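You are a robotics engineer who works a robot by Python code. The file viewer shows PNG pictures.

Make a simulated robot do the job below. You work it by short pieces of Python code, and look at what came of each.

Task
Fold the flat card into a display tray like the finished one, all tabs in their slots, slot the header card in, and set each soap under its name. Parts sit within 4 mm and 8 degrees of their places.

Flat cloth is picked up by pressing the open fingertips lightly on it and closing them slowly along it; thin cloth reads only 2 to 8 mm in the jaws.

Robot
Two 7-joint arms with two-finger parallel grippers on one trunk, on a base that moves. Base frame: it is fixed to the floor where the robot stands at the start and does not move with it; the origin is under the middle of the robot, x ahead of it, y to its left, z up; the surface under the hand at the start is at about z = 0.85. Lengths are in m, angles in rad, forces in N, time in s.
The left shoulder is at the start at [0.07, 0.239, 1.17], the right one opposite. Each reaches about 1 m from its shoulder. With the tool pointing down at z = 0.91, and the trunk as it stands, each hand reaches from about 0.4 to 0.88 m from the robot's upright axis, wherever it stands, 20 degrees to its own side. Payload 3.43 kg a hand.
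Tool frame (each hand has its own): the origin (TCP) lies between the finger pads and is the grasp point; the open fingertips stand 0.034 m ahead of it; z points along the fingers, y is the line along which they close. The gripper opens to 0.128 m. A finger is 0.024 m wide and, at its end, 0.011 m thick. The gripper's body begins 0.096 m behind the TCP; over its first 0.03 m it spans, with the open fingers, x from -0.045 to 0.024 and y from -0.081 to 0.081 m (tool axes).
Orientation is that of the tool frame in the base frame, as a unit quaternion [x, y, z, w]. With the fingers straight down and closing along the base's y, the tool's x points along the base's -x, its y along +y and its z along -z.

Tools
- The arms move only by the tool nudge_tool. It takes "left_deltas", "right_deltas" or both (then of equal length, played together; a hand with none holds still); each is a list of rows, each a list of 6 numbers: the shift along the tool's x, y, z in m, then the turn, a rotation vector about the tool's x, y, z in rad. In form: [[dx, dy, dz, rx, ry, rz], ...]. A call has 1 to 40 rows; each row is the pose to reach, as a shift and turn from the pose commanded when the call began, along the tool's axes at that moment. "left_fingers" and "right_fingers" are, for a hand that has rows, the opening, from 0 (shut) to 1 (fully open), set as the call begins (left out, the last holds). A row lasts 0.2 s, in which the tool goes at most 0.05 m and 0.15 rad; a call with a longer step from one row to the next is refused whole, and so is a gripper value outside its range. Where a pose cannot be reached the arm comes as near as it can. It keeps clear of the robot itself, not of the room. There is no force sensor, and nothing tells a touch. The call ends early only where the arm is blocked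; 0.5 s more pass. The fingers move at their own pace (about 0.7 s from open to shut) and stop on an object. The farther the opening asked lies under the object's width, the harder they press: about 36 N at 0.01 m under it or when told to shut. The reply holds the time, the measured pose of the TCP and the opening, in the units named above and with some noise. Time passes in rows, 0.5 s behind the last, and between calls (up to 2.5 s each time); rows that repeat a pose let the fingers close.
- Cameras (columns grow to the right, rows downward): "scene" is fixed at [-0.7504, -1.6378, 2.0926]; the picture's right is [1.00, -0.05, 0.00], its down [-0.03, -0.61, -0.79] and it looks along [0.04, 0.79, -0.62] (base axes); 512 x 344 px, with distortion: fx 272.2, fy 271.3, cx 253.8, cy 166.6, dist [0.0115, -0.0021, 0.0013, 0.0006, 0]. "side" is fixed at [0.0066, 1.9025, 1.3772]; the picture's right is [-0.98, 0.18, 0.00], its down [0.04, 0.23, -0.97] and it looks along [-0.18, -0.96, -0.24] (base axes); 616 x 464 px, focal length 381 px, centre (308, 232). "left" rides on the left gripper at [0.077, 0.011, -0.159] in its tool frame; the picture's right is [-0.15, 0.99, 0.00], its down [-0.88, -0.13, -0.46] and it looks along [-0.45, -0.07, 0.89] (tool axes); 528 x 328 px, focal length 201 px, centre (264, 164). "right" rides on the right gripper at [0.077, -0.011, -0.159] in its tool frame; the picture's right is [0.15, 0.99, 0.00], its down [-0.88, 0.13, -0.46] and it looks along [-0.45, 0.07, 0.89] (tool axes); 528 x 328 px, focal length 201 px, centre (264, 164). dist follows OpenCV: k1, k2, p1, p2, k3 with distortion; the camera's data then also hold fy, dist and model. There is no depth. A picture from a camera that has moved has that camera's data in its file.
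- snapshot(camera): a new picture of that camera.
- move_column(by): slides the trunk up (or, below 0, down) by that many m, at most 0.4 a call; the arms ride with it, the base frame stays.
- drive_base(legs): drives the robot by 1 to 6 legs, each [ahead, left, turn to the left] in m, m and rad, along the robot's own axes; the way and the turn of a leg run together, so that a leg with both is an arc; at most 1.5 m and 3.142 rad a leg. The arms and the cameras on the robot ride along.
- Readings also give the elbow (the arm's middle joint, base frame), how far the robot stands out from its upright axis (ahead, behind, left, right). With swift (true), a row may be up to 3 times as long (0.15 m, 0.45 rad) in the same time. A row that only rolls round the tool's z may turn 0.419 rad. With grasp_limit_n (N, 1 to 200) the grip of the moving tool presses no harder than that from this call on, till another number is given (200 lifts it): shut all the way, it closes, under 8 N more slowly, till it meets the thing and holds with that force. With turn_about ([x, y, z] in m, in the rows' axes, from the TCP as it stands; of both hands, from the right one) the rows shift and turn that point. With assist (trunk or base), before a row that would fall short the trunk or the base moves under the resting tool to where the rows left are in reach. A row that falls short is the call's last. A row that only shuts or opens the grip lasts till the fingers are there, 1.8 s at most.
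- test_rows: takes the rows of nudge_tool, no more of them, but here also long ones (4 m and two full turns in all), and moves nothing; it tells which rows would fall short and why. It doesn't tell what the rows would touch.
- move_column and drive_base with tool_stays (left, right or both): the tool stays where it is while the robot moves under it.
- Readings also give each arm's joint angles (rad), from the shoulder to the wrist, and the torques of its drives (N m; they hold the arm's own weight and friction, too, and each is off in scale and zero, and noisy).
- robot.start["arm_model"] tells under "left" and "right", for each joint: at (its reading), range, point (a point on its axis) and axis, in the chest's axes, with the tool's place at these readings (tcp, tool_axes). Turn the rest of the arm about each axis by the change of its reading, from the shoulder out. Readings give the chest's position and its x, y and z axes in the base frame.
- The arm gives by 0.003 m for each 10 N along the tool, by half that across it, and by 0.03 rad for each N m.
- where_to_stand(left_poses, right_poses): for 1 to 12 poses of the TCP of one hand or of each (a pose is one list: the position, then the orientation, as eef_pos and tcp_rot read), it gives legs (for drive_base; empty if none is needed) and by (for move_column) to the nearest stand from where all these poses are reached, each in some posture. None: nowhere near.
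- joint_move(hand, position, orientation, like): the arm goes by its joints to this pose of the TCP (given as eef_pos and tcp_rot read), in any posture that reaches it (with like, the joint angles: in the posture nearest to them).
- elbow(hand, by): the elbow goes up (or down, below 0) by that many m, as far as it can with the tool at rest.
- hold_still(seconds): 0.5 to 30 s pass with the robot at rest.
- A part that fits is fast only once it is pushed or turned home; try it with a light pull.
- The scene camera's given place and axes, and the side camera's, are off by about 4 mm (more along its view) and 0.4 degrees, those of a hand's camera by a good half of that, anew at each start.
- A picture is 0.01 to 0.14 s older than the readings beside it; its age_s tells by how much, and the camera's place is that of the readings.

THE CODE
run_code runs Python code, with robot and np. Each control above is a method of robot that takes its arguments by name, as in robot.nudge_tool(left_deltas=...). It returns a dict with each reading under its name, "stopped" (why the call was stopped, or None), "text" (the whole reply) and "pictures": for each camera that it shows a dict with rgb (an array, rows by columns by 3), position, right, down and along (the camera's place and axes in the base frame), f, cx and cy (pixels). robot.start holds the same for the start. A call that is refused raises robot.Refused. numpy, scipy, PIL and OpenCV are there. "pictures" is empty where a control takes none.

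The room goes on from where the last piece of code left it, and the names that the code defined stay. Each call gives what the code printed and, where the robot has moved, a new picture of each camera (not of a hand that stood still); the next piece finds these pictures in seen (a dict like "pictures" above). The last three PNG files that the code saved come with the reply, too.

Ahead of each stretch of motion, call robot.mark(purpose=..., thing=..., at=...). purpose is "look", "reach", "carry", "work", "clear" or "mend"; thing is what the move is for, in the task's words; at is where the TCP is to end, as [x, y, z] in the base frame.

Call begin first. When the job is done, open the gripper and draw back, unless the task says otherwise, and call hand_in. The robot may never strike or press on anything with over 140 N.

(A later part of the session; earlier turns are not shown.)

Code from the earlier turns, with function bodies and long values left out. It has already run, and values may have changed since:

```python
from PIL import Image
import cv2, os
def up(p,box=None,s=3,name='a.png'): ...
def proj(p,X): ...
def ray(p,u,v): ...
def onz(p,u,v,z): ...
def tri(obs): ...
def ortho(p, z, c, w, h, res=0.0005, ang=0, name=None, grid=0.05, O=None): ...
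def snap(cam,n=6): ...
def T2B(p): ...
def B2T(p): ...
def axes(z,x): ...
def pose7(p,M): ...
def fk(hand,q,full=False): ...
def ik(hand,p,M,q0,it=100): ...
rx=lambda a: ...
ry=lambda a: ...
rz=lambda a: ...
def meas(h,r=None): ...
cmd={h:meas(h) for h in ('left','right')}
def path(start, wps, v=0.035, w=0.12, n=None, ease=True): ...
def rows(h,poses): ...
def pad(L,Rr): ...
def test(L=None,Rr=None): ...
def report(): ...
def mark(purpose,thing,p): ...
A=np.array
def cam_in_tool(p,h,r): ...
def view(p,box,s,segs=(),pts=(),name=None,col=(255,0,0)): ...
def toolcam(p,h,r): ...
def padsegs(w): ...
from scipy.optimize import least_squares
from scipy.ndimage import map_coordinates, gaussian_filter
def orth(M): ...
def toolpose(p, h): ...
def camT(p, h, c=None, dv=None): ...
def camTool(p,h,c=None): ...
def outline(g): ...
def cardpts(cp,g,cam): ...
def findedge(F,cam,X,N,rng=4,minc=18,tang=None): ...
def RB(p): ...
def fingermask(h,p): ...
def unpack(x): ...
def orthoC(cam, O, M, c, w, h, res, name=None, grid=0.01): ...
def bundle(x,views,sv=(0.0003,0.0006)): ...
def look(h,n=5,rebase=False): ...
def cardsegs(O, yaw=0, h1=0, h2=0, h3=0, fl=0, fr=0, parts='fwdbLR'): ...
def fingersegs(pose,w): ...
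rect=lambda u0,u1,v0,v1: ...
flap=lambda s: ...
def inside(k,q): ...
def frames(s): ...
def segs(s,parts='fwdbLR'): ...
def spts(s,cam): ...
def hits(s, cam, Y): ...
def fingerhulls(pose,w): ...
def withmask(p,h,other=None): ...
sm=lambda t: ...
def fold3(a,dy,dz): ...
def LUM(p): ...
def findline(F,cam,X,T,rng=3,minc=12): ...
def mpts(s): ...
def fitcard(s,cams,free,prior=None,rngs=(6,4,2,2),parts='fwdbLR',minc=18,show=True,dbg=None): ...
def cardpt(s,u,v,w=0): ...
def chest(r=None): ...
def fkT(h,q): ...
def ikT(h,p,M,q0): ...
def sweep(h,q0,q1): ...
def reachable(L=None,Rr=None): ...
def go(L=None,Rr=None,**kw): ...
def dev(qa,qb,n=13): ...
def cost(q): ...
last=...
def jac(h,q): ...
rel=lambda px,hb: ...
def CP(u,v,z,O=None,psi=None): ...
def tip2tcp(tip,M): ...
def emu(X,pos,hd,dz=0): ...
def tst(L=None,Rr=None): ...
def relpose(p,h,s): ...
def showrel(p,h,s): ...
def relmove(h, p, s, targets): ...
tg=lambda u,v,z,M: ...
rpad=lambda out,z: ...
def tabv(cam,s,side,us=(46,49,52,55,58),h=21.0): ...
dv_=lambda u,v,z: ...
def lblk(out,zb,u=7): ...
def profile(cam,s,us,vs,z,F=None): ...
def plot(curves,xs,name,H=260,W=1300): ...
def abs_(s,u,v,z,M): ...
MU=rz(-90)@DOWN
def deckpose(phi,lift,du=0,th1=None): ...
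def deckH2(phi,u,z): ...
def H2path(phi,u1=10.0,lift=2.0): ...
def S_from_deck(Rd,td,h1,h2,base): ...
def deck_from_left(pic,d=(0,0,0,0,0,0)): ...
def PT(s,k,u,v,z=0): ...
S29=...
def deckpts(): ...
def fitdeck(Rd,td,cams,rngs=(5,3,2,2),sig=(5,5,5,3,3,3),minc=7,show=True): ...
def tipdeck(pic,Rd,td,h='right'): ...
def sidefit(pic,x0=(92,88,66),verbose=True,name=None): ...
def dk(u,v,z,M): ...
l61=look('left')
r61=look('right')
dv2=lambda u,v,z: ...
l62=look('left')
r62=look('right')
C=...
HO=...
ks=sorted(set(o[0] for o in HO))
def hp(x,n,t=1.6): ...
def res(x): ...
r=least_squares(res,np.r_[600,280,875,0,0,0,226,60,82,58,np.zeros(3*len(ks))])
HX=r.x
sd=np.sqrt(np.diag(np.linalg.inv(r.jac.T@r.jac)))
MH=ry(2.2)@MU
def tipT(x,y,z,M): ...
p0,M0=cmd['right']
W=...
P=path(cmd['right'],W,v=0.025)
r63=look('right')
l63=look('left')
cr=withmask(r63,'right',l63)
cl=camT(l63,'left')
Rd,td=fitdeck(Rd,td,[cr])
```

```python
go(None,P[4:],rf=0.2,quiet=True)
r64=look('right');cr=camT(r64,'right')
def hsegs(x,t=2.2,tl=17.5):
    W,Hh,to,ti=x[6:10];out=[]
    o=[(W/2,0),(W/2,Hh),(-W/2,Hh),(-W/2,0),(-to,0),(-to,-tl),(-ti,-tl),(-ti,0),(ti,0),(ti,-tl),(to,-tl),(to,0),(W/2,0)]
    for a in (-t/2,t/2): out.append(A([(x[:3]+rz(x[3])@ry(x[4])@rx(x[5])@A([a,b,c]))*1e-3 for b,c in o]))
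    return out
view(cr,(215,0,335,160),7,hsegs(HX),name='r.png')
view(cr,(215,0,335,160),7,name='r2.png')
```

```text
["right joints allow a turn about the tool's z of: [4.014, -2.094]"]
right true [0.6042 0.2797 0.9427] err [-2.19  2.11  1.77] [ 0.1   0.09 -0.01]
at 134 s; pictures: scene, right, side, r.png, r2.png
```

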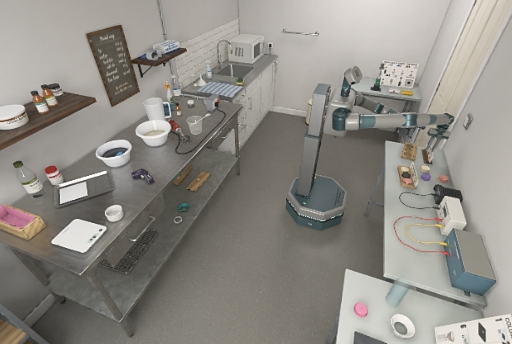

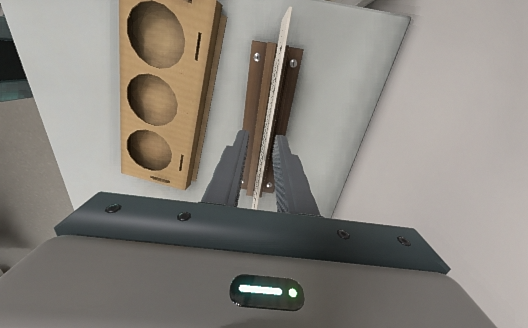

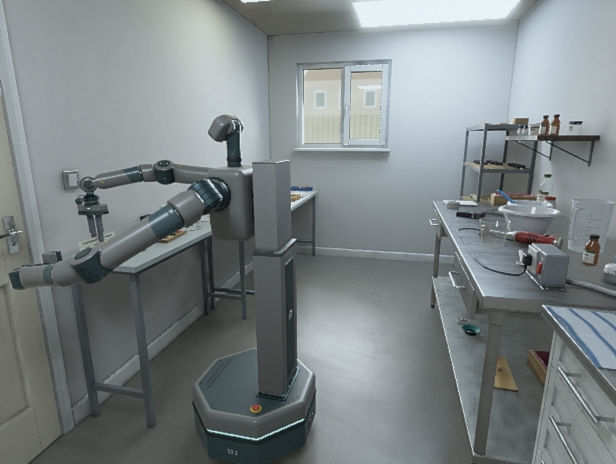

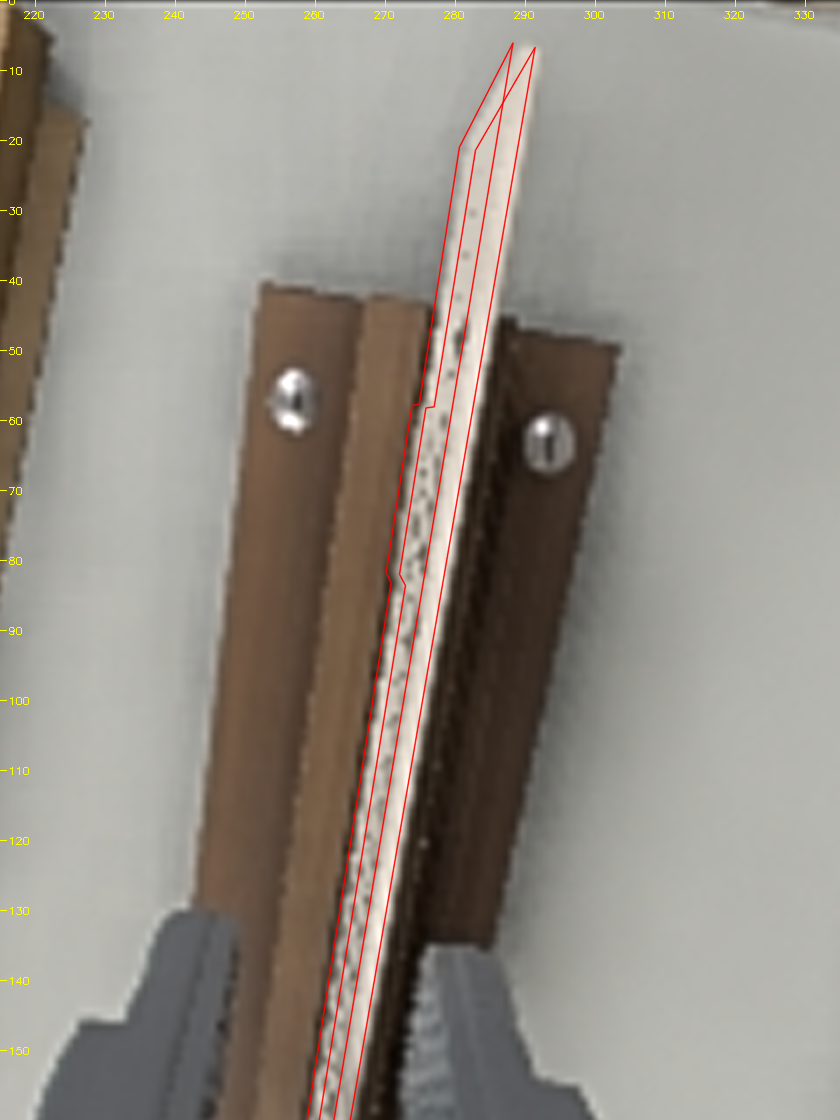

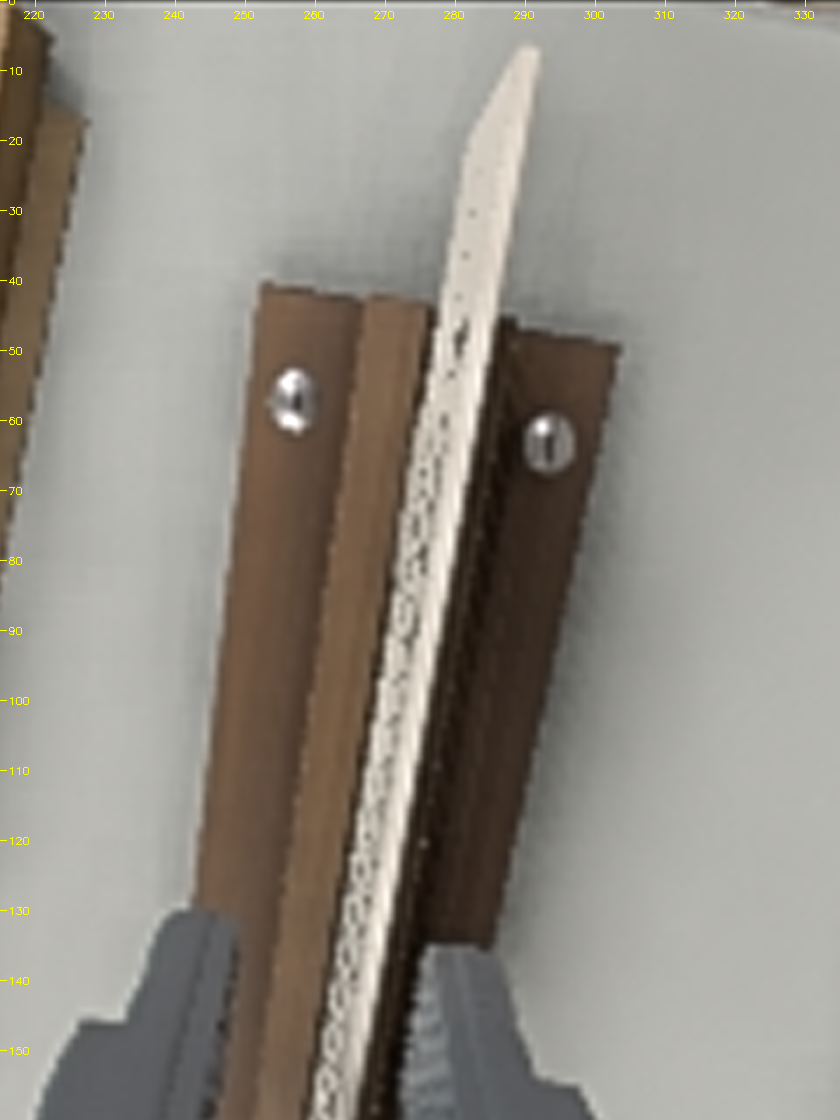

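```python
p0,M0=cmd['right']
p1=p0+A([0.0028,-0.0012,-0.001])
go(None,[(p1,M0)],quiet=True)
go(None,[(p1,M0)],rf=0.0,grasp_limit_n=200,quiet=True)
print(last['right_width'])
up_=-M0[:,2]
W=[(p1+up_*0.026,M0),(A([0.585,0.280,p1[2]+0.036]),rz(-2)@ry(1)@MU)]
# tray slot line
def slotpose(Rd,td,dz,du=0,dv=0,tilt=0):
    Ru=Rd@ry(180).T;yaw=np.degrees(np.arctan2(Ru[1,0],Ru[0,0]));c=td+Ru@A([77.7+du,dv,0])*1e-3
    return c+A([0,0,dz*1e-3]),rz(yaw)@ry(tilt)@MU
c,Ms=slotpose(Rd,td,0);print(c)
# shoulder is about 35 mm below the fingertips, the tab ends 53 mm
hover=(A([c[0],c[1],0.8686+0.008+0.053+0.034]),Ms)
P=path(cmd['right'],W+[(hover[0]+A([0.02,-0.002,0.012]),Ms),hover],v=0.022)
print(len(P),tst(None,P));print(np.round([(p+M[:,2]*0.087)*1e3 for p,M in P]))
```

```text
["right joints allow a turn about the tool's z of: [4.014, -2.094]"]
["right joints allow a turn about the tool's z of: [4.014, -2.094]"]
0.0006
[0.5127 0.2876 0.8678]
8 ok
[[606. 276. 865.]
 [606. 277. 880.]
 [590. 279. 886.]
 [573. 281. 889.]
 [554. 283. 889.]
 [537. 285. 889.]
 [523. 287. 883.]
 [513. 288. 877.]]
at 135 s; pictures: scene, right, side
```

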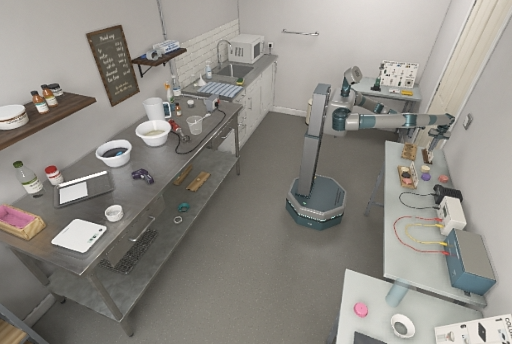

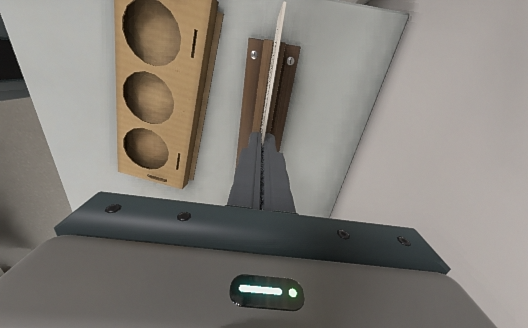

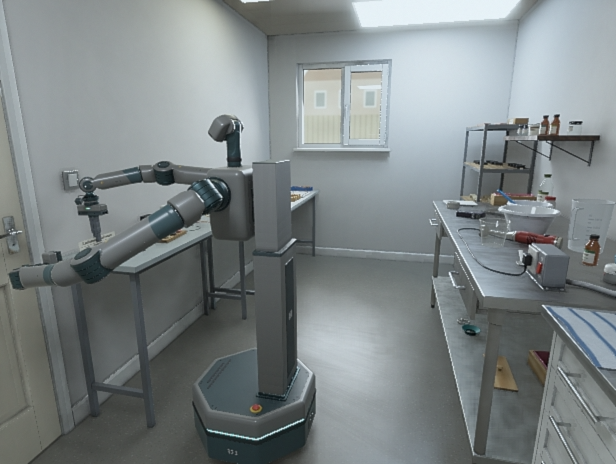

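```python
P=[(p1+up_*z,M0) for z in (0.008,0.021,0.033)]
P+=path(P[-1],[(A([0.588,0.280,p1[2]+0.040]),rz(-2)@ry(1)@MU),(hover[0]+A([0.02,-0.002,0.012]),Ms),hover],v=0.022)
mark('carry','header card',hover[0])
go(None,P,quiet=True)
r65=look('right');l65=look('left');cr=withmask(r65,'right',l65);cl=camT(l65,'left')
view(cr,(170,0,335,215),5,name='r.png')
view(cl,(200,30,330,150),9,name='l.png')
```

```text
["right joints allow a turn about the tool's z of: [3.665, -2.618]"]
right true [0.5125 0.2877 0.9624] err [-0.18  0.05 -1.25] [-0.26 -0.1   0.15]
left true [0.4904 0.4986 0.8945] err [0.3  1.15 2.71] [ 0.4  -0.1   0.37]
at 137 s; pictures: scene, right, side, r.png, l.png
```

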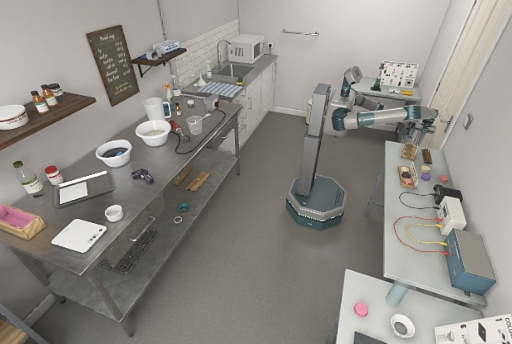

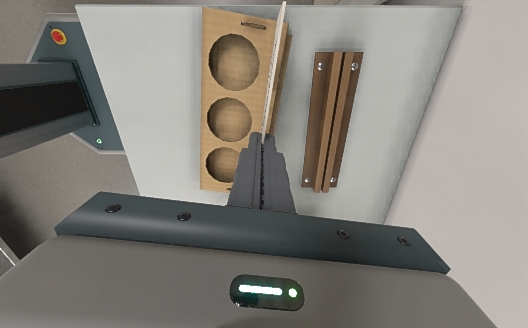

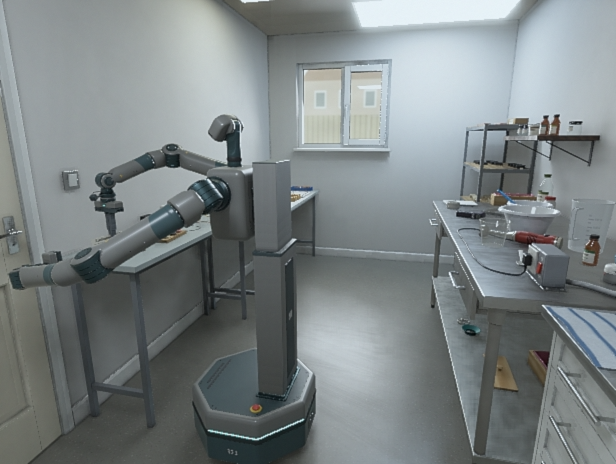

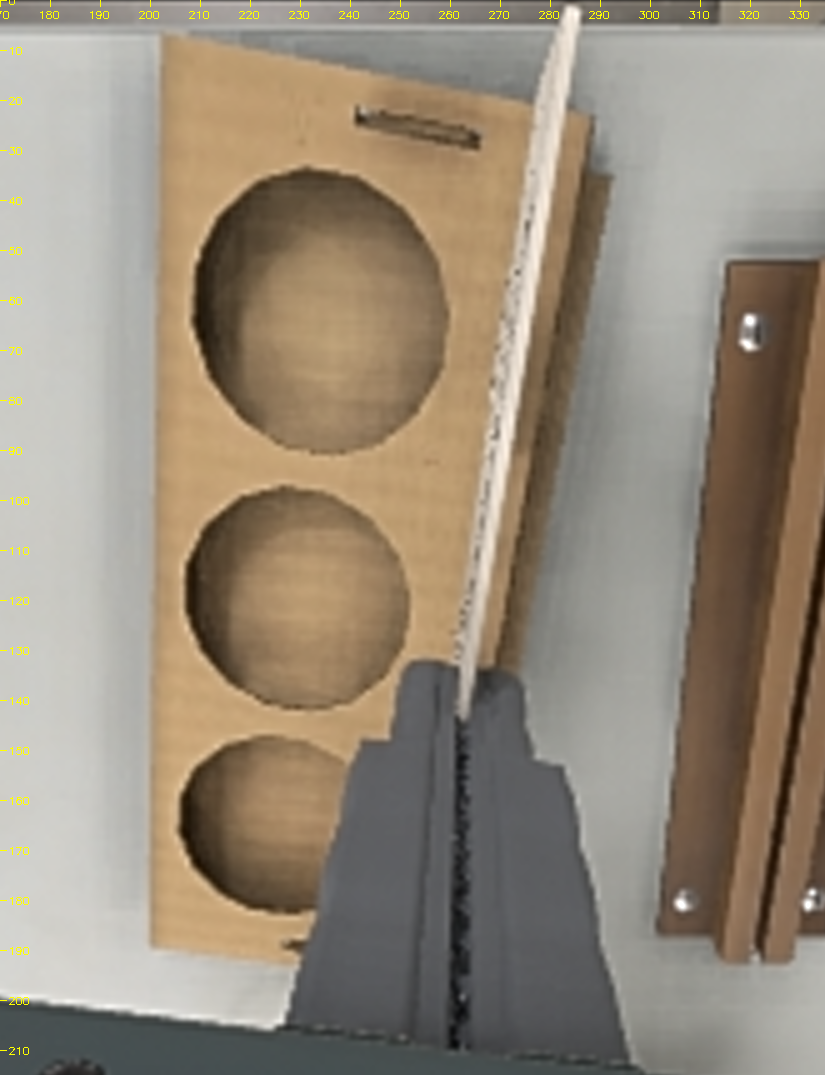

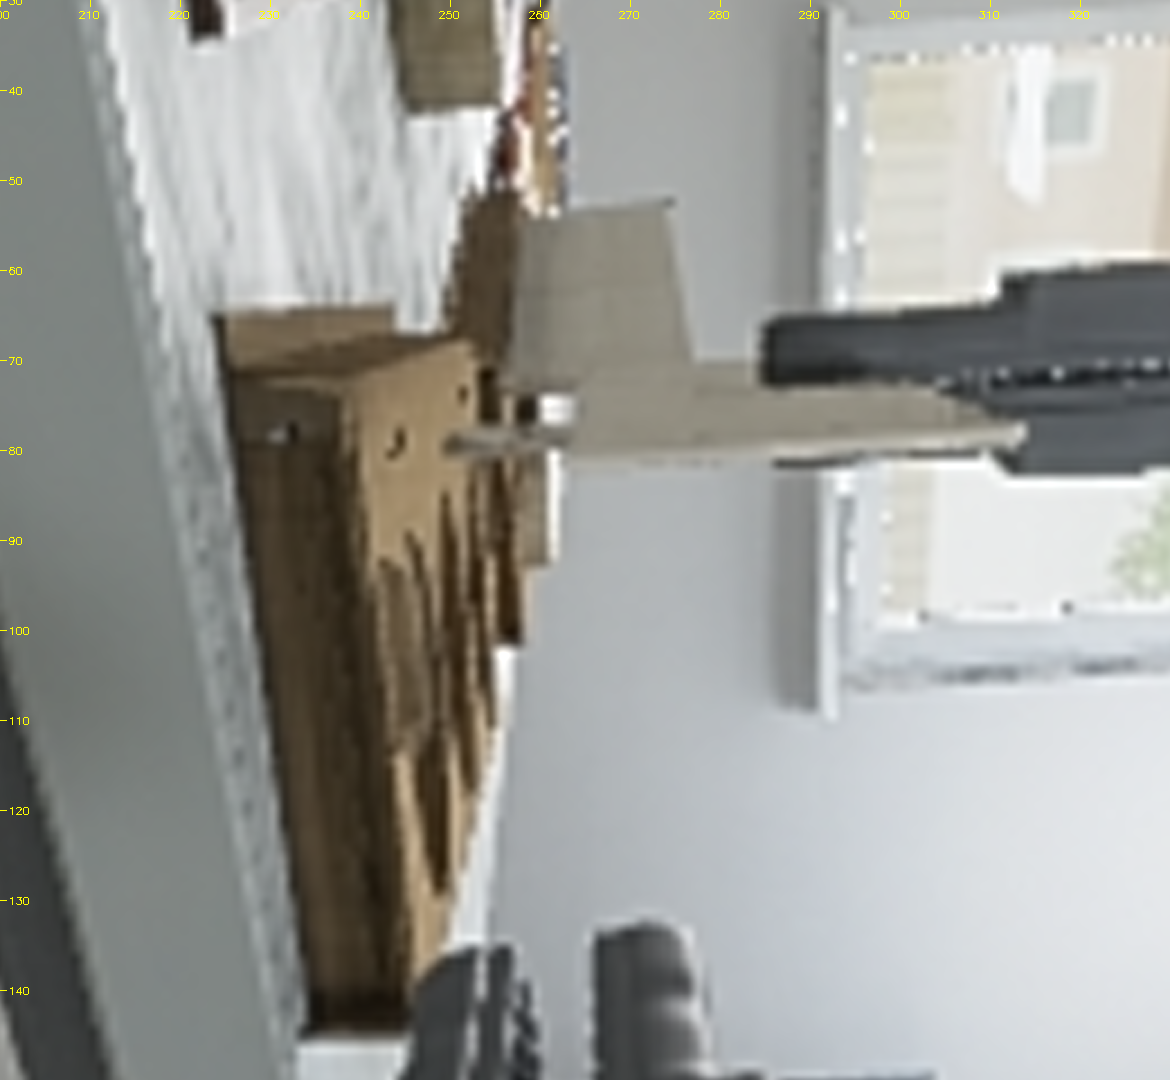

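```python
t_,M_=toolpose(r65,'right')
def hpose(q,t_,M_):  # header frame from in-hand offsets: (a,b,c mm; yaw,pitch,roll deg)
    Rh=M_@MU.T;return Rh@rz(q[3])@ry(q[4])@rx(q[5]),t_+Rh@(A(q[:3])+A([0,0,-68.2]))*1e-3
def hsegs2(Rh,th,t=2.2,tl=17.5):
    W,Hh,to,ti=HX[6:10]
    o=[(W/2,0),(W/2,Hh),(-W/2,Hh),(-W/2,0),(-to,0),(-to,-tl),(-ti,-tl),(-ti,0),(ti,0),(ti,-tl),(to,-tl),(to,0),(W/2,0)]
    return [A([th+Rh@A([a,b,c])*1e-3 for b,c in o]) for a in(-t/2,t/2)]
q=np.array([0,-0.9,0,0,0,0.])
Rh,th=hpose(q,t_,M_)
m=cr['mask'].copy()
for sg in hsegs2(Rh,th): cv2.fillConvexPoly(m,cv2.convexHull(proj(cr,sg).astype(np.int32)),1)
cr2=dict(cr,mask=cv2.dilate(m,np.ones((3,3),np.uint8)))
Rd,td=fitdeck(Rd,td,[cr2]);tipdeck(r65,Rd,td)
ST=S_from_deck(Rd,td,88,92.9,dict(S29,h3=85))
a=view(cr,(255,0,300,70),14,hsegs2(Rh,th));b=view(cr,(255,0,300,70),14)
Image.fromarray(np.hstack([a,b])).save('r.png')
a=view(cr,(250,60,295,140),12,hsegs2(Rh,th));b=view(cr,(250,60,295,140),12,segs(ST,'d'))
Image.fromarray(np.hstack([a,b,view(cr,(250,60,295,140),12)])).save('r2.png')
```

```text
deck H2 [435.7 299.8 865.9] centre z 867.3 yaw/pitch/roll [-8.75 -1.71 -0.06] sd [0.1  0.09 0.48 0.24 0.91 0.1 ] n [np.int64(120)] mad 0.15
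   tip in deck [79.7 -0.4 60.1] z-axis [-0.027 -0.003 -1.   ] y-axis [ 1.     0.002 -0.027]
at 137 s; pictures: r.png, r2.png
```

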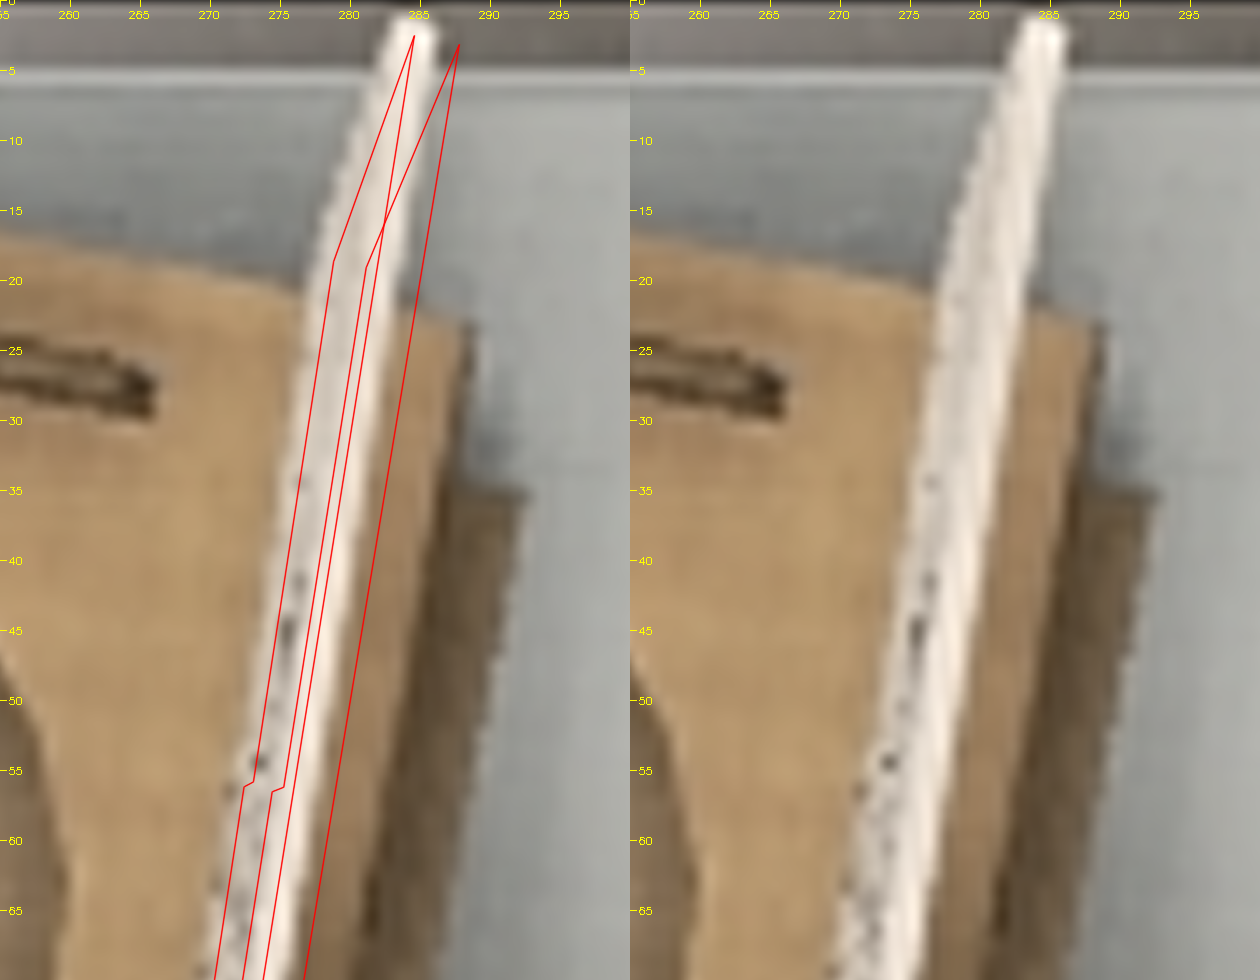

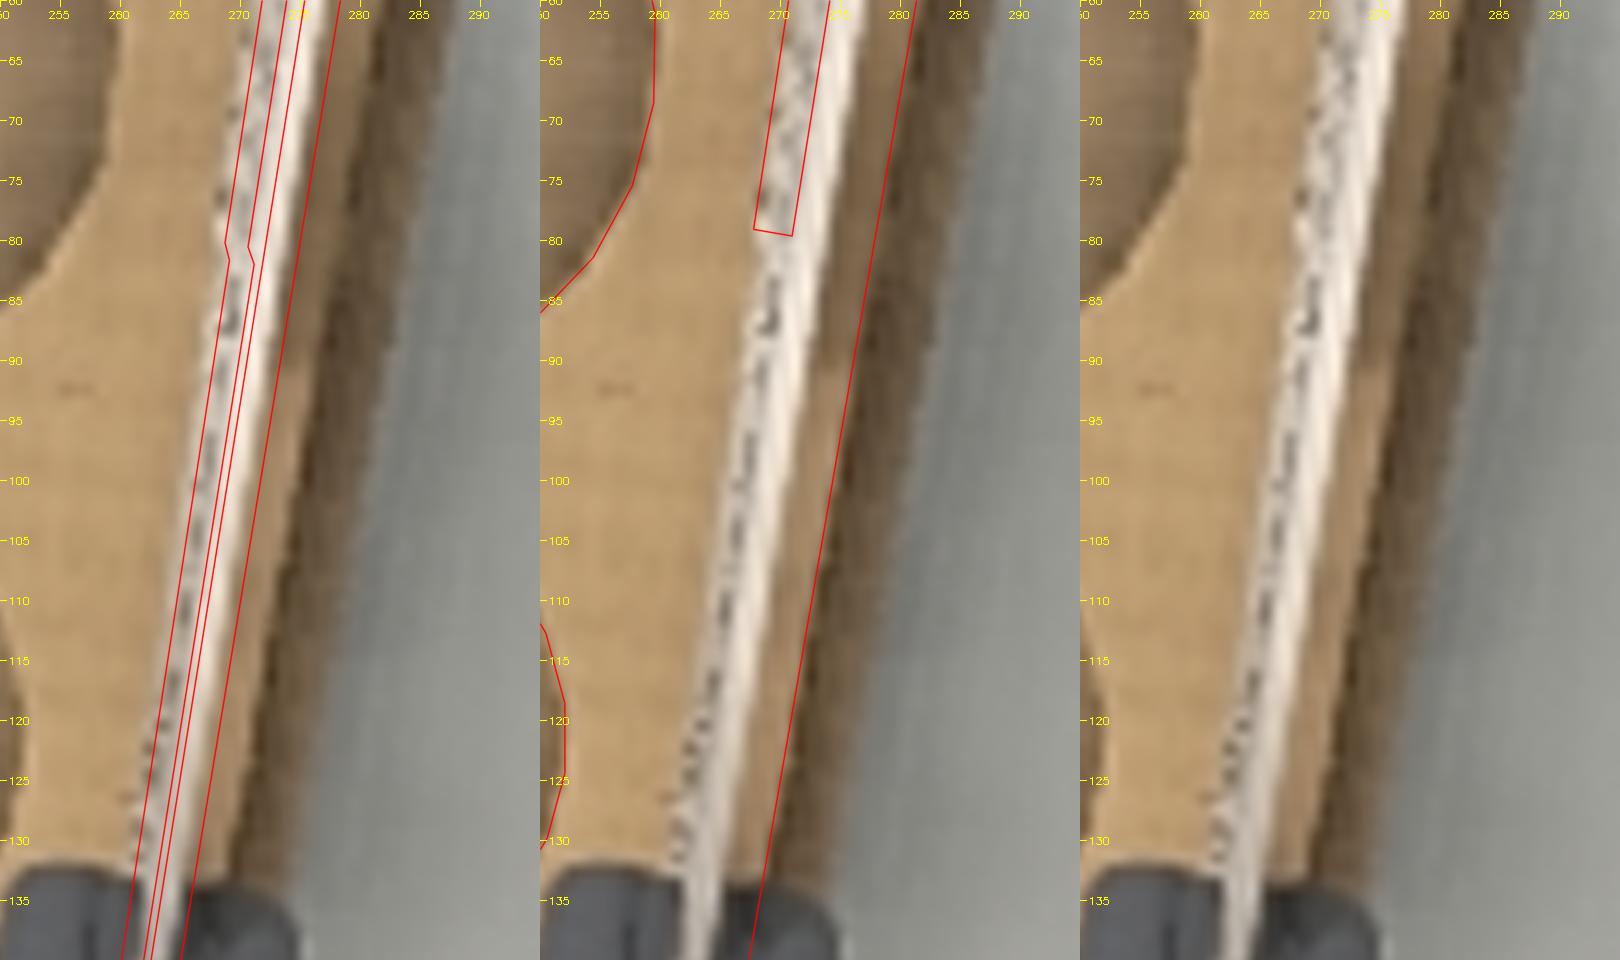

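```python
def flatdeck(cam,Rd,td,show=True):
    Ru=Rd@ry(180).T;yaw=np.degrees(np.arctan2(Ru[1,0],Ru[0,0]))
    return fitdeck(rz(yaw)@ry(0.3)@ry(180),A([td[0],td[1],0.8680]),[cam],rngs=(3,2,2),sig=(5,5,1.5,0.05,0.05,3),show=show)
def dprof(cam,Rd,td,us,vs,axis):
    U,V=np.meshgrid(us,vs);X=np.stack([-U,V,np.full_like(U,-0.75)],-1)*1e-3@Rd.T+td
    uv=proj(cam,X);return map_coordinates(LUM(cam),[uv[...,1]-.5,uv[...,0]-.5],order=3).mean(axis)
def half(xs,y):
    lo=y.min();i=y.argmin();a=(y[:8].mean()+lo)/2;b=(y[-8:].mean()+lo)/2
    j=np.where(y<a)[0][0];k=np.where(y<b)[0][-1];return np.round([xs[j],xs[k],(xs[j]+xs[k])/2],2)
uu=np.arange(72,83.5,0.05);vv=np.arange(50,90,0.05)
for pic,o in ((r62,l62),(r63,l63),(r61,l61),(r64,l63)):
    cc=withmask(pic,'right',o);R2,t2=flatdeck(cc,Rd,td)
    print('  slot u',half(uu,dprof(cc,R2,t2,uu,np.arange(60,80,0.5),0)),'v',half(vv,dprof(cc,R2,t2,np.arange(77,78.6,0.2),vv,1)))
def fithead(cam,t_,M_,q0):
    q=q0.copy();Lm=cam['rgb'][...,2].astype(float)
    bs=np.r_[np.arange(20,54,3.),np.arange(86,110,2.)];bt=np.arange(20,110,3.)
    def pts(x):
        Rh,th=hpose(np.r_[x[0],x[1],q0[2],x[2],x[3],0],t_,M_);t=x[4]
        return Rh,th,np.r_[np.c_[np.full_like(bs,-t/2),bs,0*bs],np.c_[np.full_like(bt,t/2),bt,0*bt+58.2],[[0,HX[6]/2,58.2]]]*1e-3@Rh.T+th
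    x=A([q[0],q[1],q[3],q[4],2.2])
    for rng in (3,2):
        Rh,th,X=pts(x);N=np.r_[np.tile(-Rh[:,0],(len(bs),1)),np.tile(Rh[:,0],(len(bt),1)),[Rh[:,1]]];T=np.r_[np.tile(Rh[:,1],(len(bs)+len(bt),1)),[Rh[:,0]]]
        uv,n,ok=findedge(Lm,cam,X,N,rng,minc=10,tang=T)
        r=least_squares(lambda x:np.r_[((proj(cam,pts(x)[2])-uv)*n).sum(1)[ok]/0.25,(x[4]-2.2)/0.15,x[3]/0.25,(x[1]-q0[1])/1],x,loss='cauchy');x=r.x
    print('head a,b,yaw,lean,t',np.round(x,2),ok.sum(),'mad',np.round(np.median(abs(r.fun))*.25,2))
    return np.r_[x[0],x[1],q0[2],x[2],x[3],0]
q=fithead(cr,t_,M_,A([-0.5,0,0,0.3,0,0]))
Rh,th=hpose(q,t_,M_)
R2,t2=flatdeck(cr2,Rd,td);Ru=R2@ry(180).T
for b in (69.75,-69.75): print('tab end in deck',np.round(Ru.T@(th+Rh@A([0,b,-17.5])*1e-3-t2)*1e3,2))
a=view(cr,(268,-2,295,30),25,hsegs2(Rh,th));b=view(cr,(268,-2,295,30),25)
Image.fromarray(np.hstack([a,b])).save('r.png')
```

```text
deck H2 [435.8 299.6 866.8] centre z 866.6 yaw/pitch/roll [-8.74  0.29 -0.  ] sd [0.08 0.07 0.22 0.05 0.05 0.07] n [np.int64(102)] mad 0.16
  slot u [76.3  78.85 77.57] v [57.45 82.85 70.15]
deck H2 [435.9 299.4 866.7] centre z 866.5 yaw/pitch/roll [-8.72  0.29  0.01] sd [0.09 0.08 0.24 0.05 0.05 0.08] n [np.int64(144)] mad 0.17
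  slot u [76.45 78.85 77.65] v [57.55 82.9  70.22]
deck H2 [435.2 300.  868.2] centre z 868.0 yaw/pitch/roll [-9.03  0.3  -0.01] sd [0.08 0.07 0.21 0.05 0.05 0.07] n [np.int64(101)] mad 0.15
  slot u [76.35 78.9  77.62] v [57.5  83.   70.25]
deck H2 [435.5 299.8 867.2] centre z 867.0 yaw/pitch/roll [-8.79  0.27  0.  ] sd [0.14 0.1  0.24 0.05 0.08 0.07] n [np.int64(136)] mad 0.18
  slot u [76.45 78.95 77.7 ] v [57.55 82.8  70.17]
head a,b,yaw,lean,t [-1.06 -0.    0.09  0.16  2.24] 50 mad 0.1
deck H2 [435.7 299.7 866.7] centre z 866.5 yaw/pitch/roll [-8.76  0.3  -0.  ] sd [0.09 0.08 0.27 0.05 0.05 0.08] n [np.int64(120)] mad 0.14
tab end in deck [76.54 69.21 10.01]
tab end in deck [ 77.11 -70.28  10.6 ]
at 137 s; pictures: r.png
```

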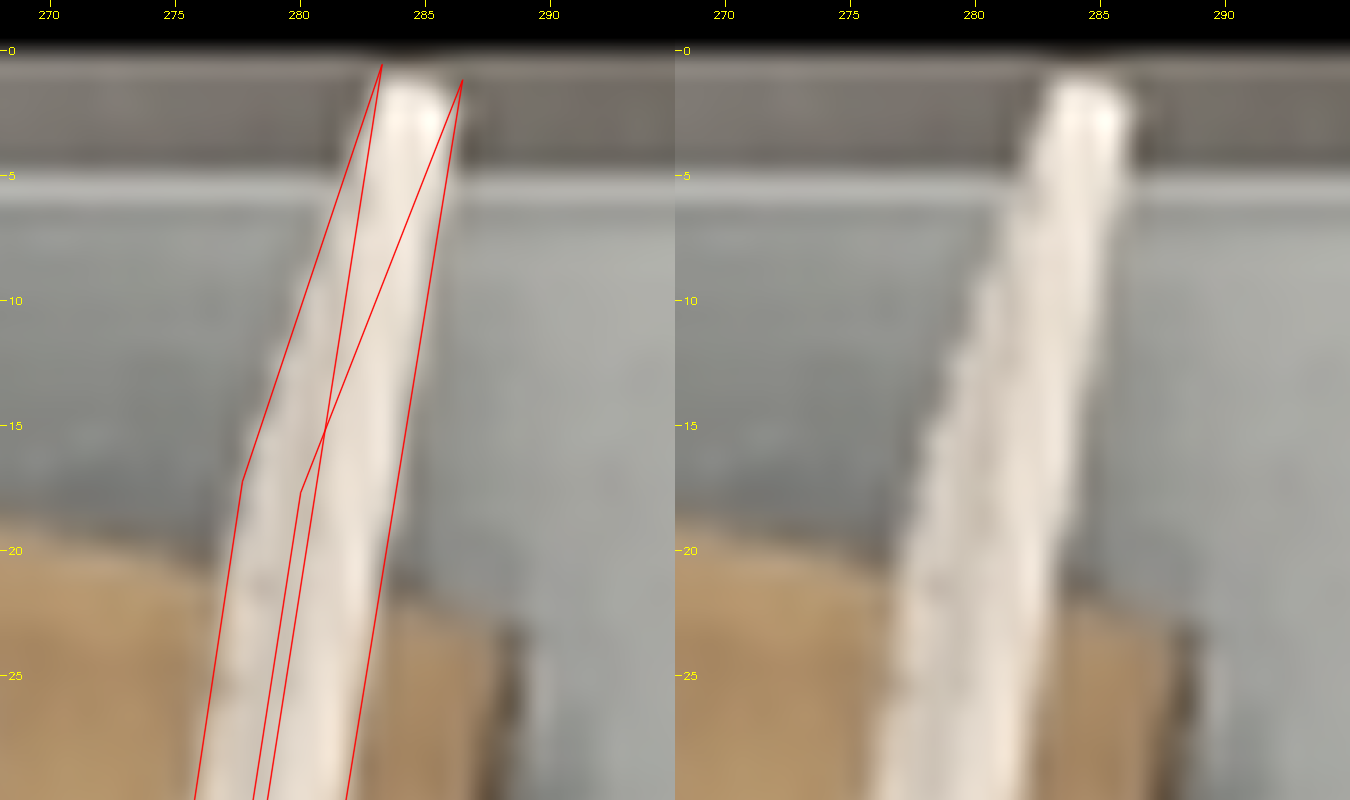

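```python
q[1]=-0.4
def align(pic,lpic,q):
    t_,M_=toolpose(pic,'right');cam=withmask(pic,'right',lpic)
    q2=fithead(cam,t_,M_,q);q2[1]=q[1];Rh,th=hpose(q2,t_,M_)
    m=cam['mask'].copy()
    for sg in hsegs2(Rh,th): cv2.fillConvexPoly(m,cv2.convexHull(proj(cam,sg).astype(np.int32)),1)
    R2,t2=flatdeck(dict(cam,mask=cv2.dilate(m,np.ones((3,3),np.uint8))),Rd,td);Ru=R2@ry(180).T
    E=A([Ru.T@(th+Rh@A([0,b,-17.5])*1e-3-t2)*1e3 for b in (69.75,-69.75)]);print('tab ends in deck',np.round(E,2).tolist(),'up axis',np.round(Ru.T@Rh[:,2],3))
    return E,Ru,cam,Rh,th,R2,t2
p0,M0=cmd['right']
Mn=rz(-0.23)@rx(0.15)@M0
pn=p0+Ru@A([0.8,1.1,-7.0])*1e-3
go(None,[(p0+(pn-p0)*0.6,Mn),(pn,Mn)],quiet=True)
r66=look('right');l66=look('left')
E,Ru,cr,Rh,th,R2,t2=align(r66,l66,q)
view(camT(l66,'left'),(220,55,280,95),20,name='l.png')
Image.fromarray(np.hstack([view(cr,(255,40,295,100),14,hsegs2(Rh,th)),view(cr,(255,40,295,100),14)])).save('r.png')
```

```text
["right joints allow a turn about the tool's z of: [3.665, -2.618]"]
right true [0.5147 0.2899 0.957 ] err [1.03 1.3  0.41] [ 0.    0.19 -0.16]
left true [0.4905 0.4988 0.8945] err [0.34 1.36 2.7 ] [ 0.41 -0.1   0.38]
head a,b,yaw,lean,t [-1.06 -0.4   0.09  0.17  2.24] 54 mad 0.09
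deck H2 [436.7 299.5 867.9] centre z 867.6 yaw/pitch/roll [-8.77  0.3  -0.  ] sd [0.09 0.09 0.29 0.05 0.05 0.08] n [np.int64(116)] mad 0.18
tab ends in deck [[77.44, 71.94, 4.0], [76.74, -67.56, 3.7]] up axis [ 0.001 -0.002  1.   ]
at 138 s; pictures: scene, right, side, l.png, r.png
```

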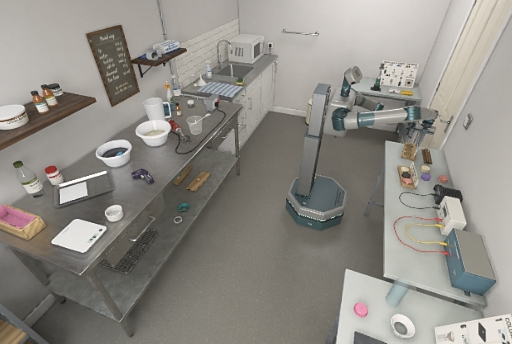

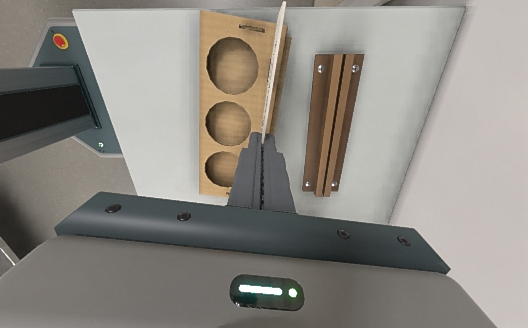

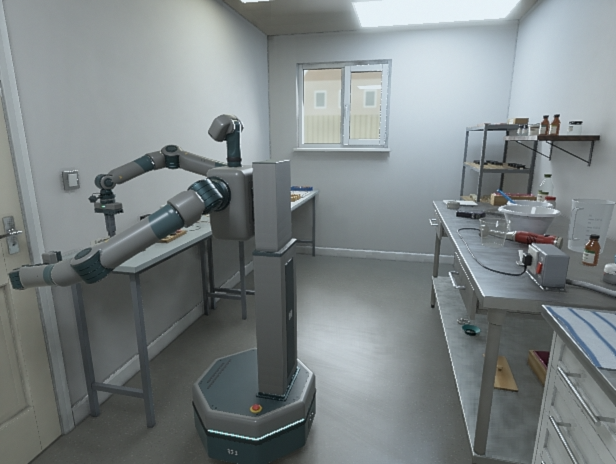

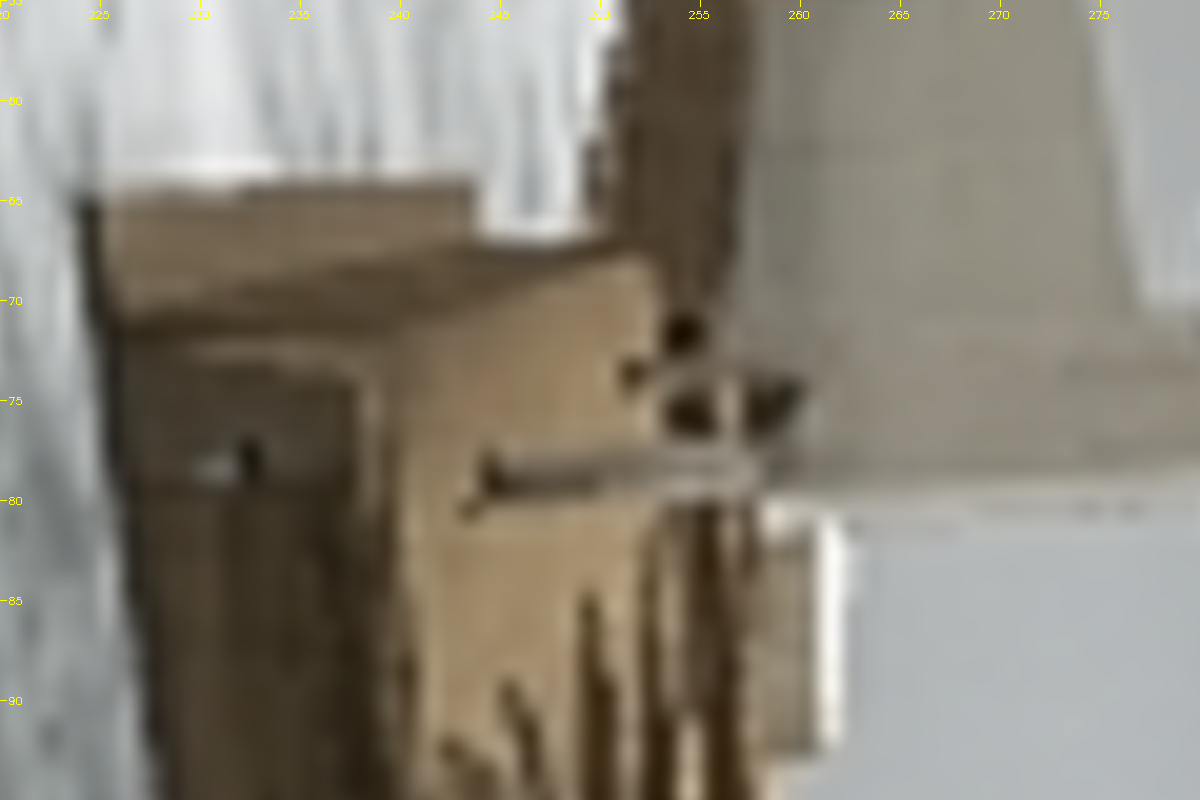

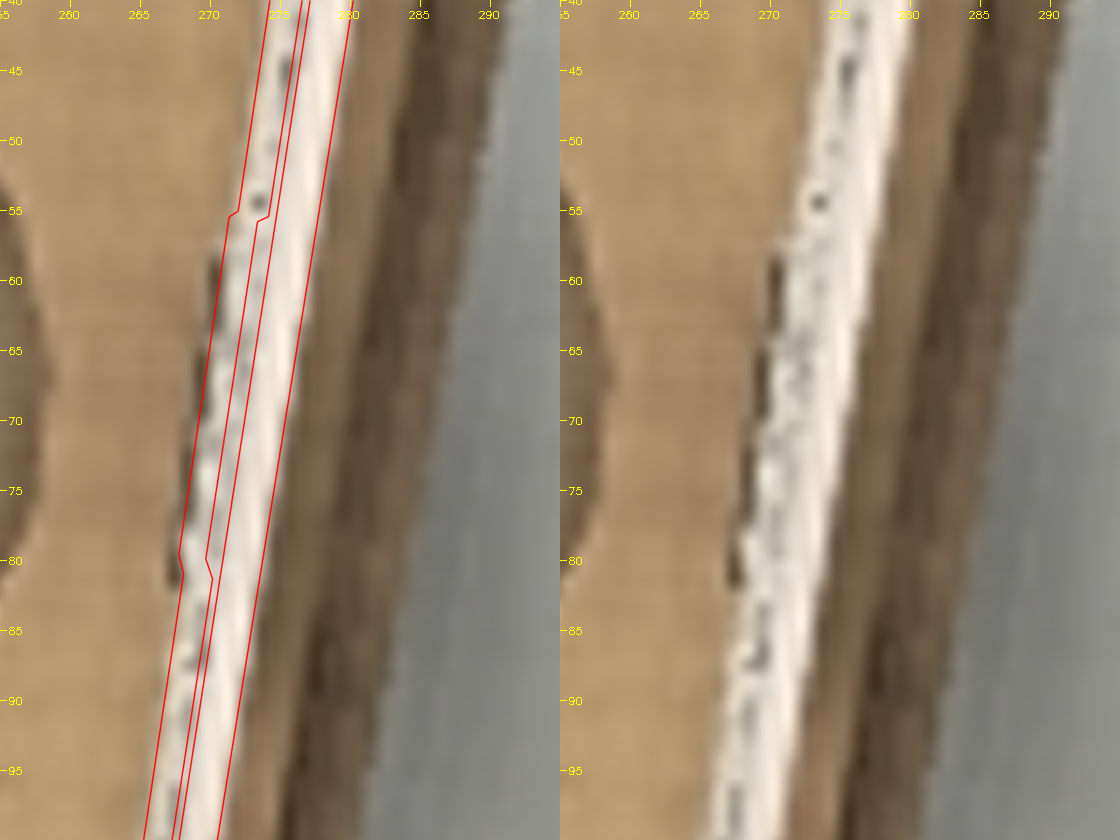

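```python
print(proj(cr,A([[-77.65,v,-0.75] for v in (57.5,82.9)])*1e-3@R2.T+t2))
p0,M0=cmd['right']
Mn=rz(0.2)@M0;pn=p0+Ru@A([0.6,-1.7,0])*1e-3
go(None,[(pn,Mn)],quiet=True)
r67=look('right');l67=look('left')
E,Ru,cr,Rh,th,R2,t2=align(r67,l67,q)
view(camT(l67,'left'),(220,55,280,95),20,name='l.png')
sl=[A([[-77.65+a,70.2+b,-0.75] for a,b in((-1.55,-12.9),(1.55,-12.9),(1.55,12.9),(-1.55,12.9),(-1.55,-12.9))])*1e-3]
Image.fromarray(np.hstack([view(cr,(255,40,295,100),14,hsegs2(Rh,th)),view(cr,(255,40,295,100),14,[sl[0]@R2.T+t2]),view(cr,(255,40,295,100),14)])).save('r.png')
```

```text
[[268.5921  81.7169]
 [272.2266  56.9449]]
["right joints allow a turn about the tool's z of: [3.665, -2.618]"]
right true [0.5135 0.2878 0.9575] err [-0.53  0.93  0.95] [ 0.12  0.14 -0.32]
left true [0.4904 0.4987 0.8945] err [0.3  1.22 2.77] [ 0.42 -0.1   0.38]
head a,b,yaw,lean,t [-1.05 -0.4   0.1   0.18  2.25] 54 mad 0.08
deck H2 [435.5 299.  868.5] centre z 868.3 yaw/pitch/roll [-8.77  0.3   0.  ] sd [0.09 0.08 0.27 0.05 0.05 0.08] n [np.int64(117)] mad 0.14
tab ends in deck [[77.63, 70.52, 4.04], [77.06, -68.97, 3.45]] up axis [ 0.001 -0.004  1.   ]
at 138 s; pictures: scene, side, l.png, r.png
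```

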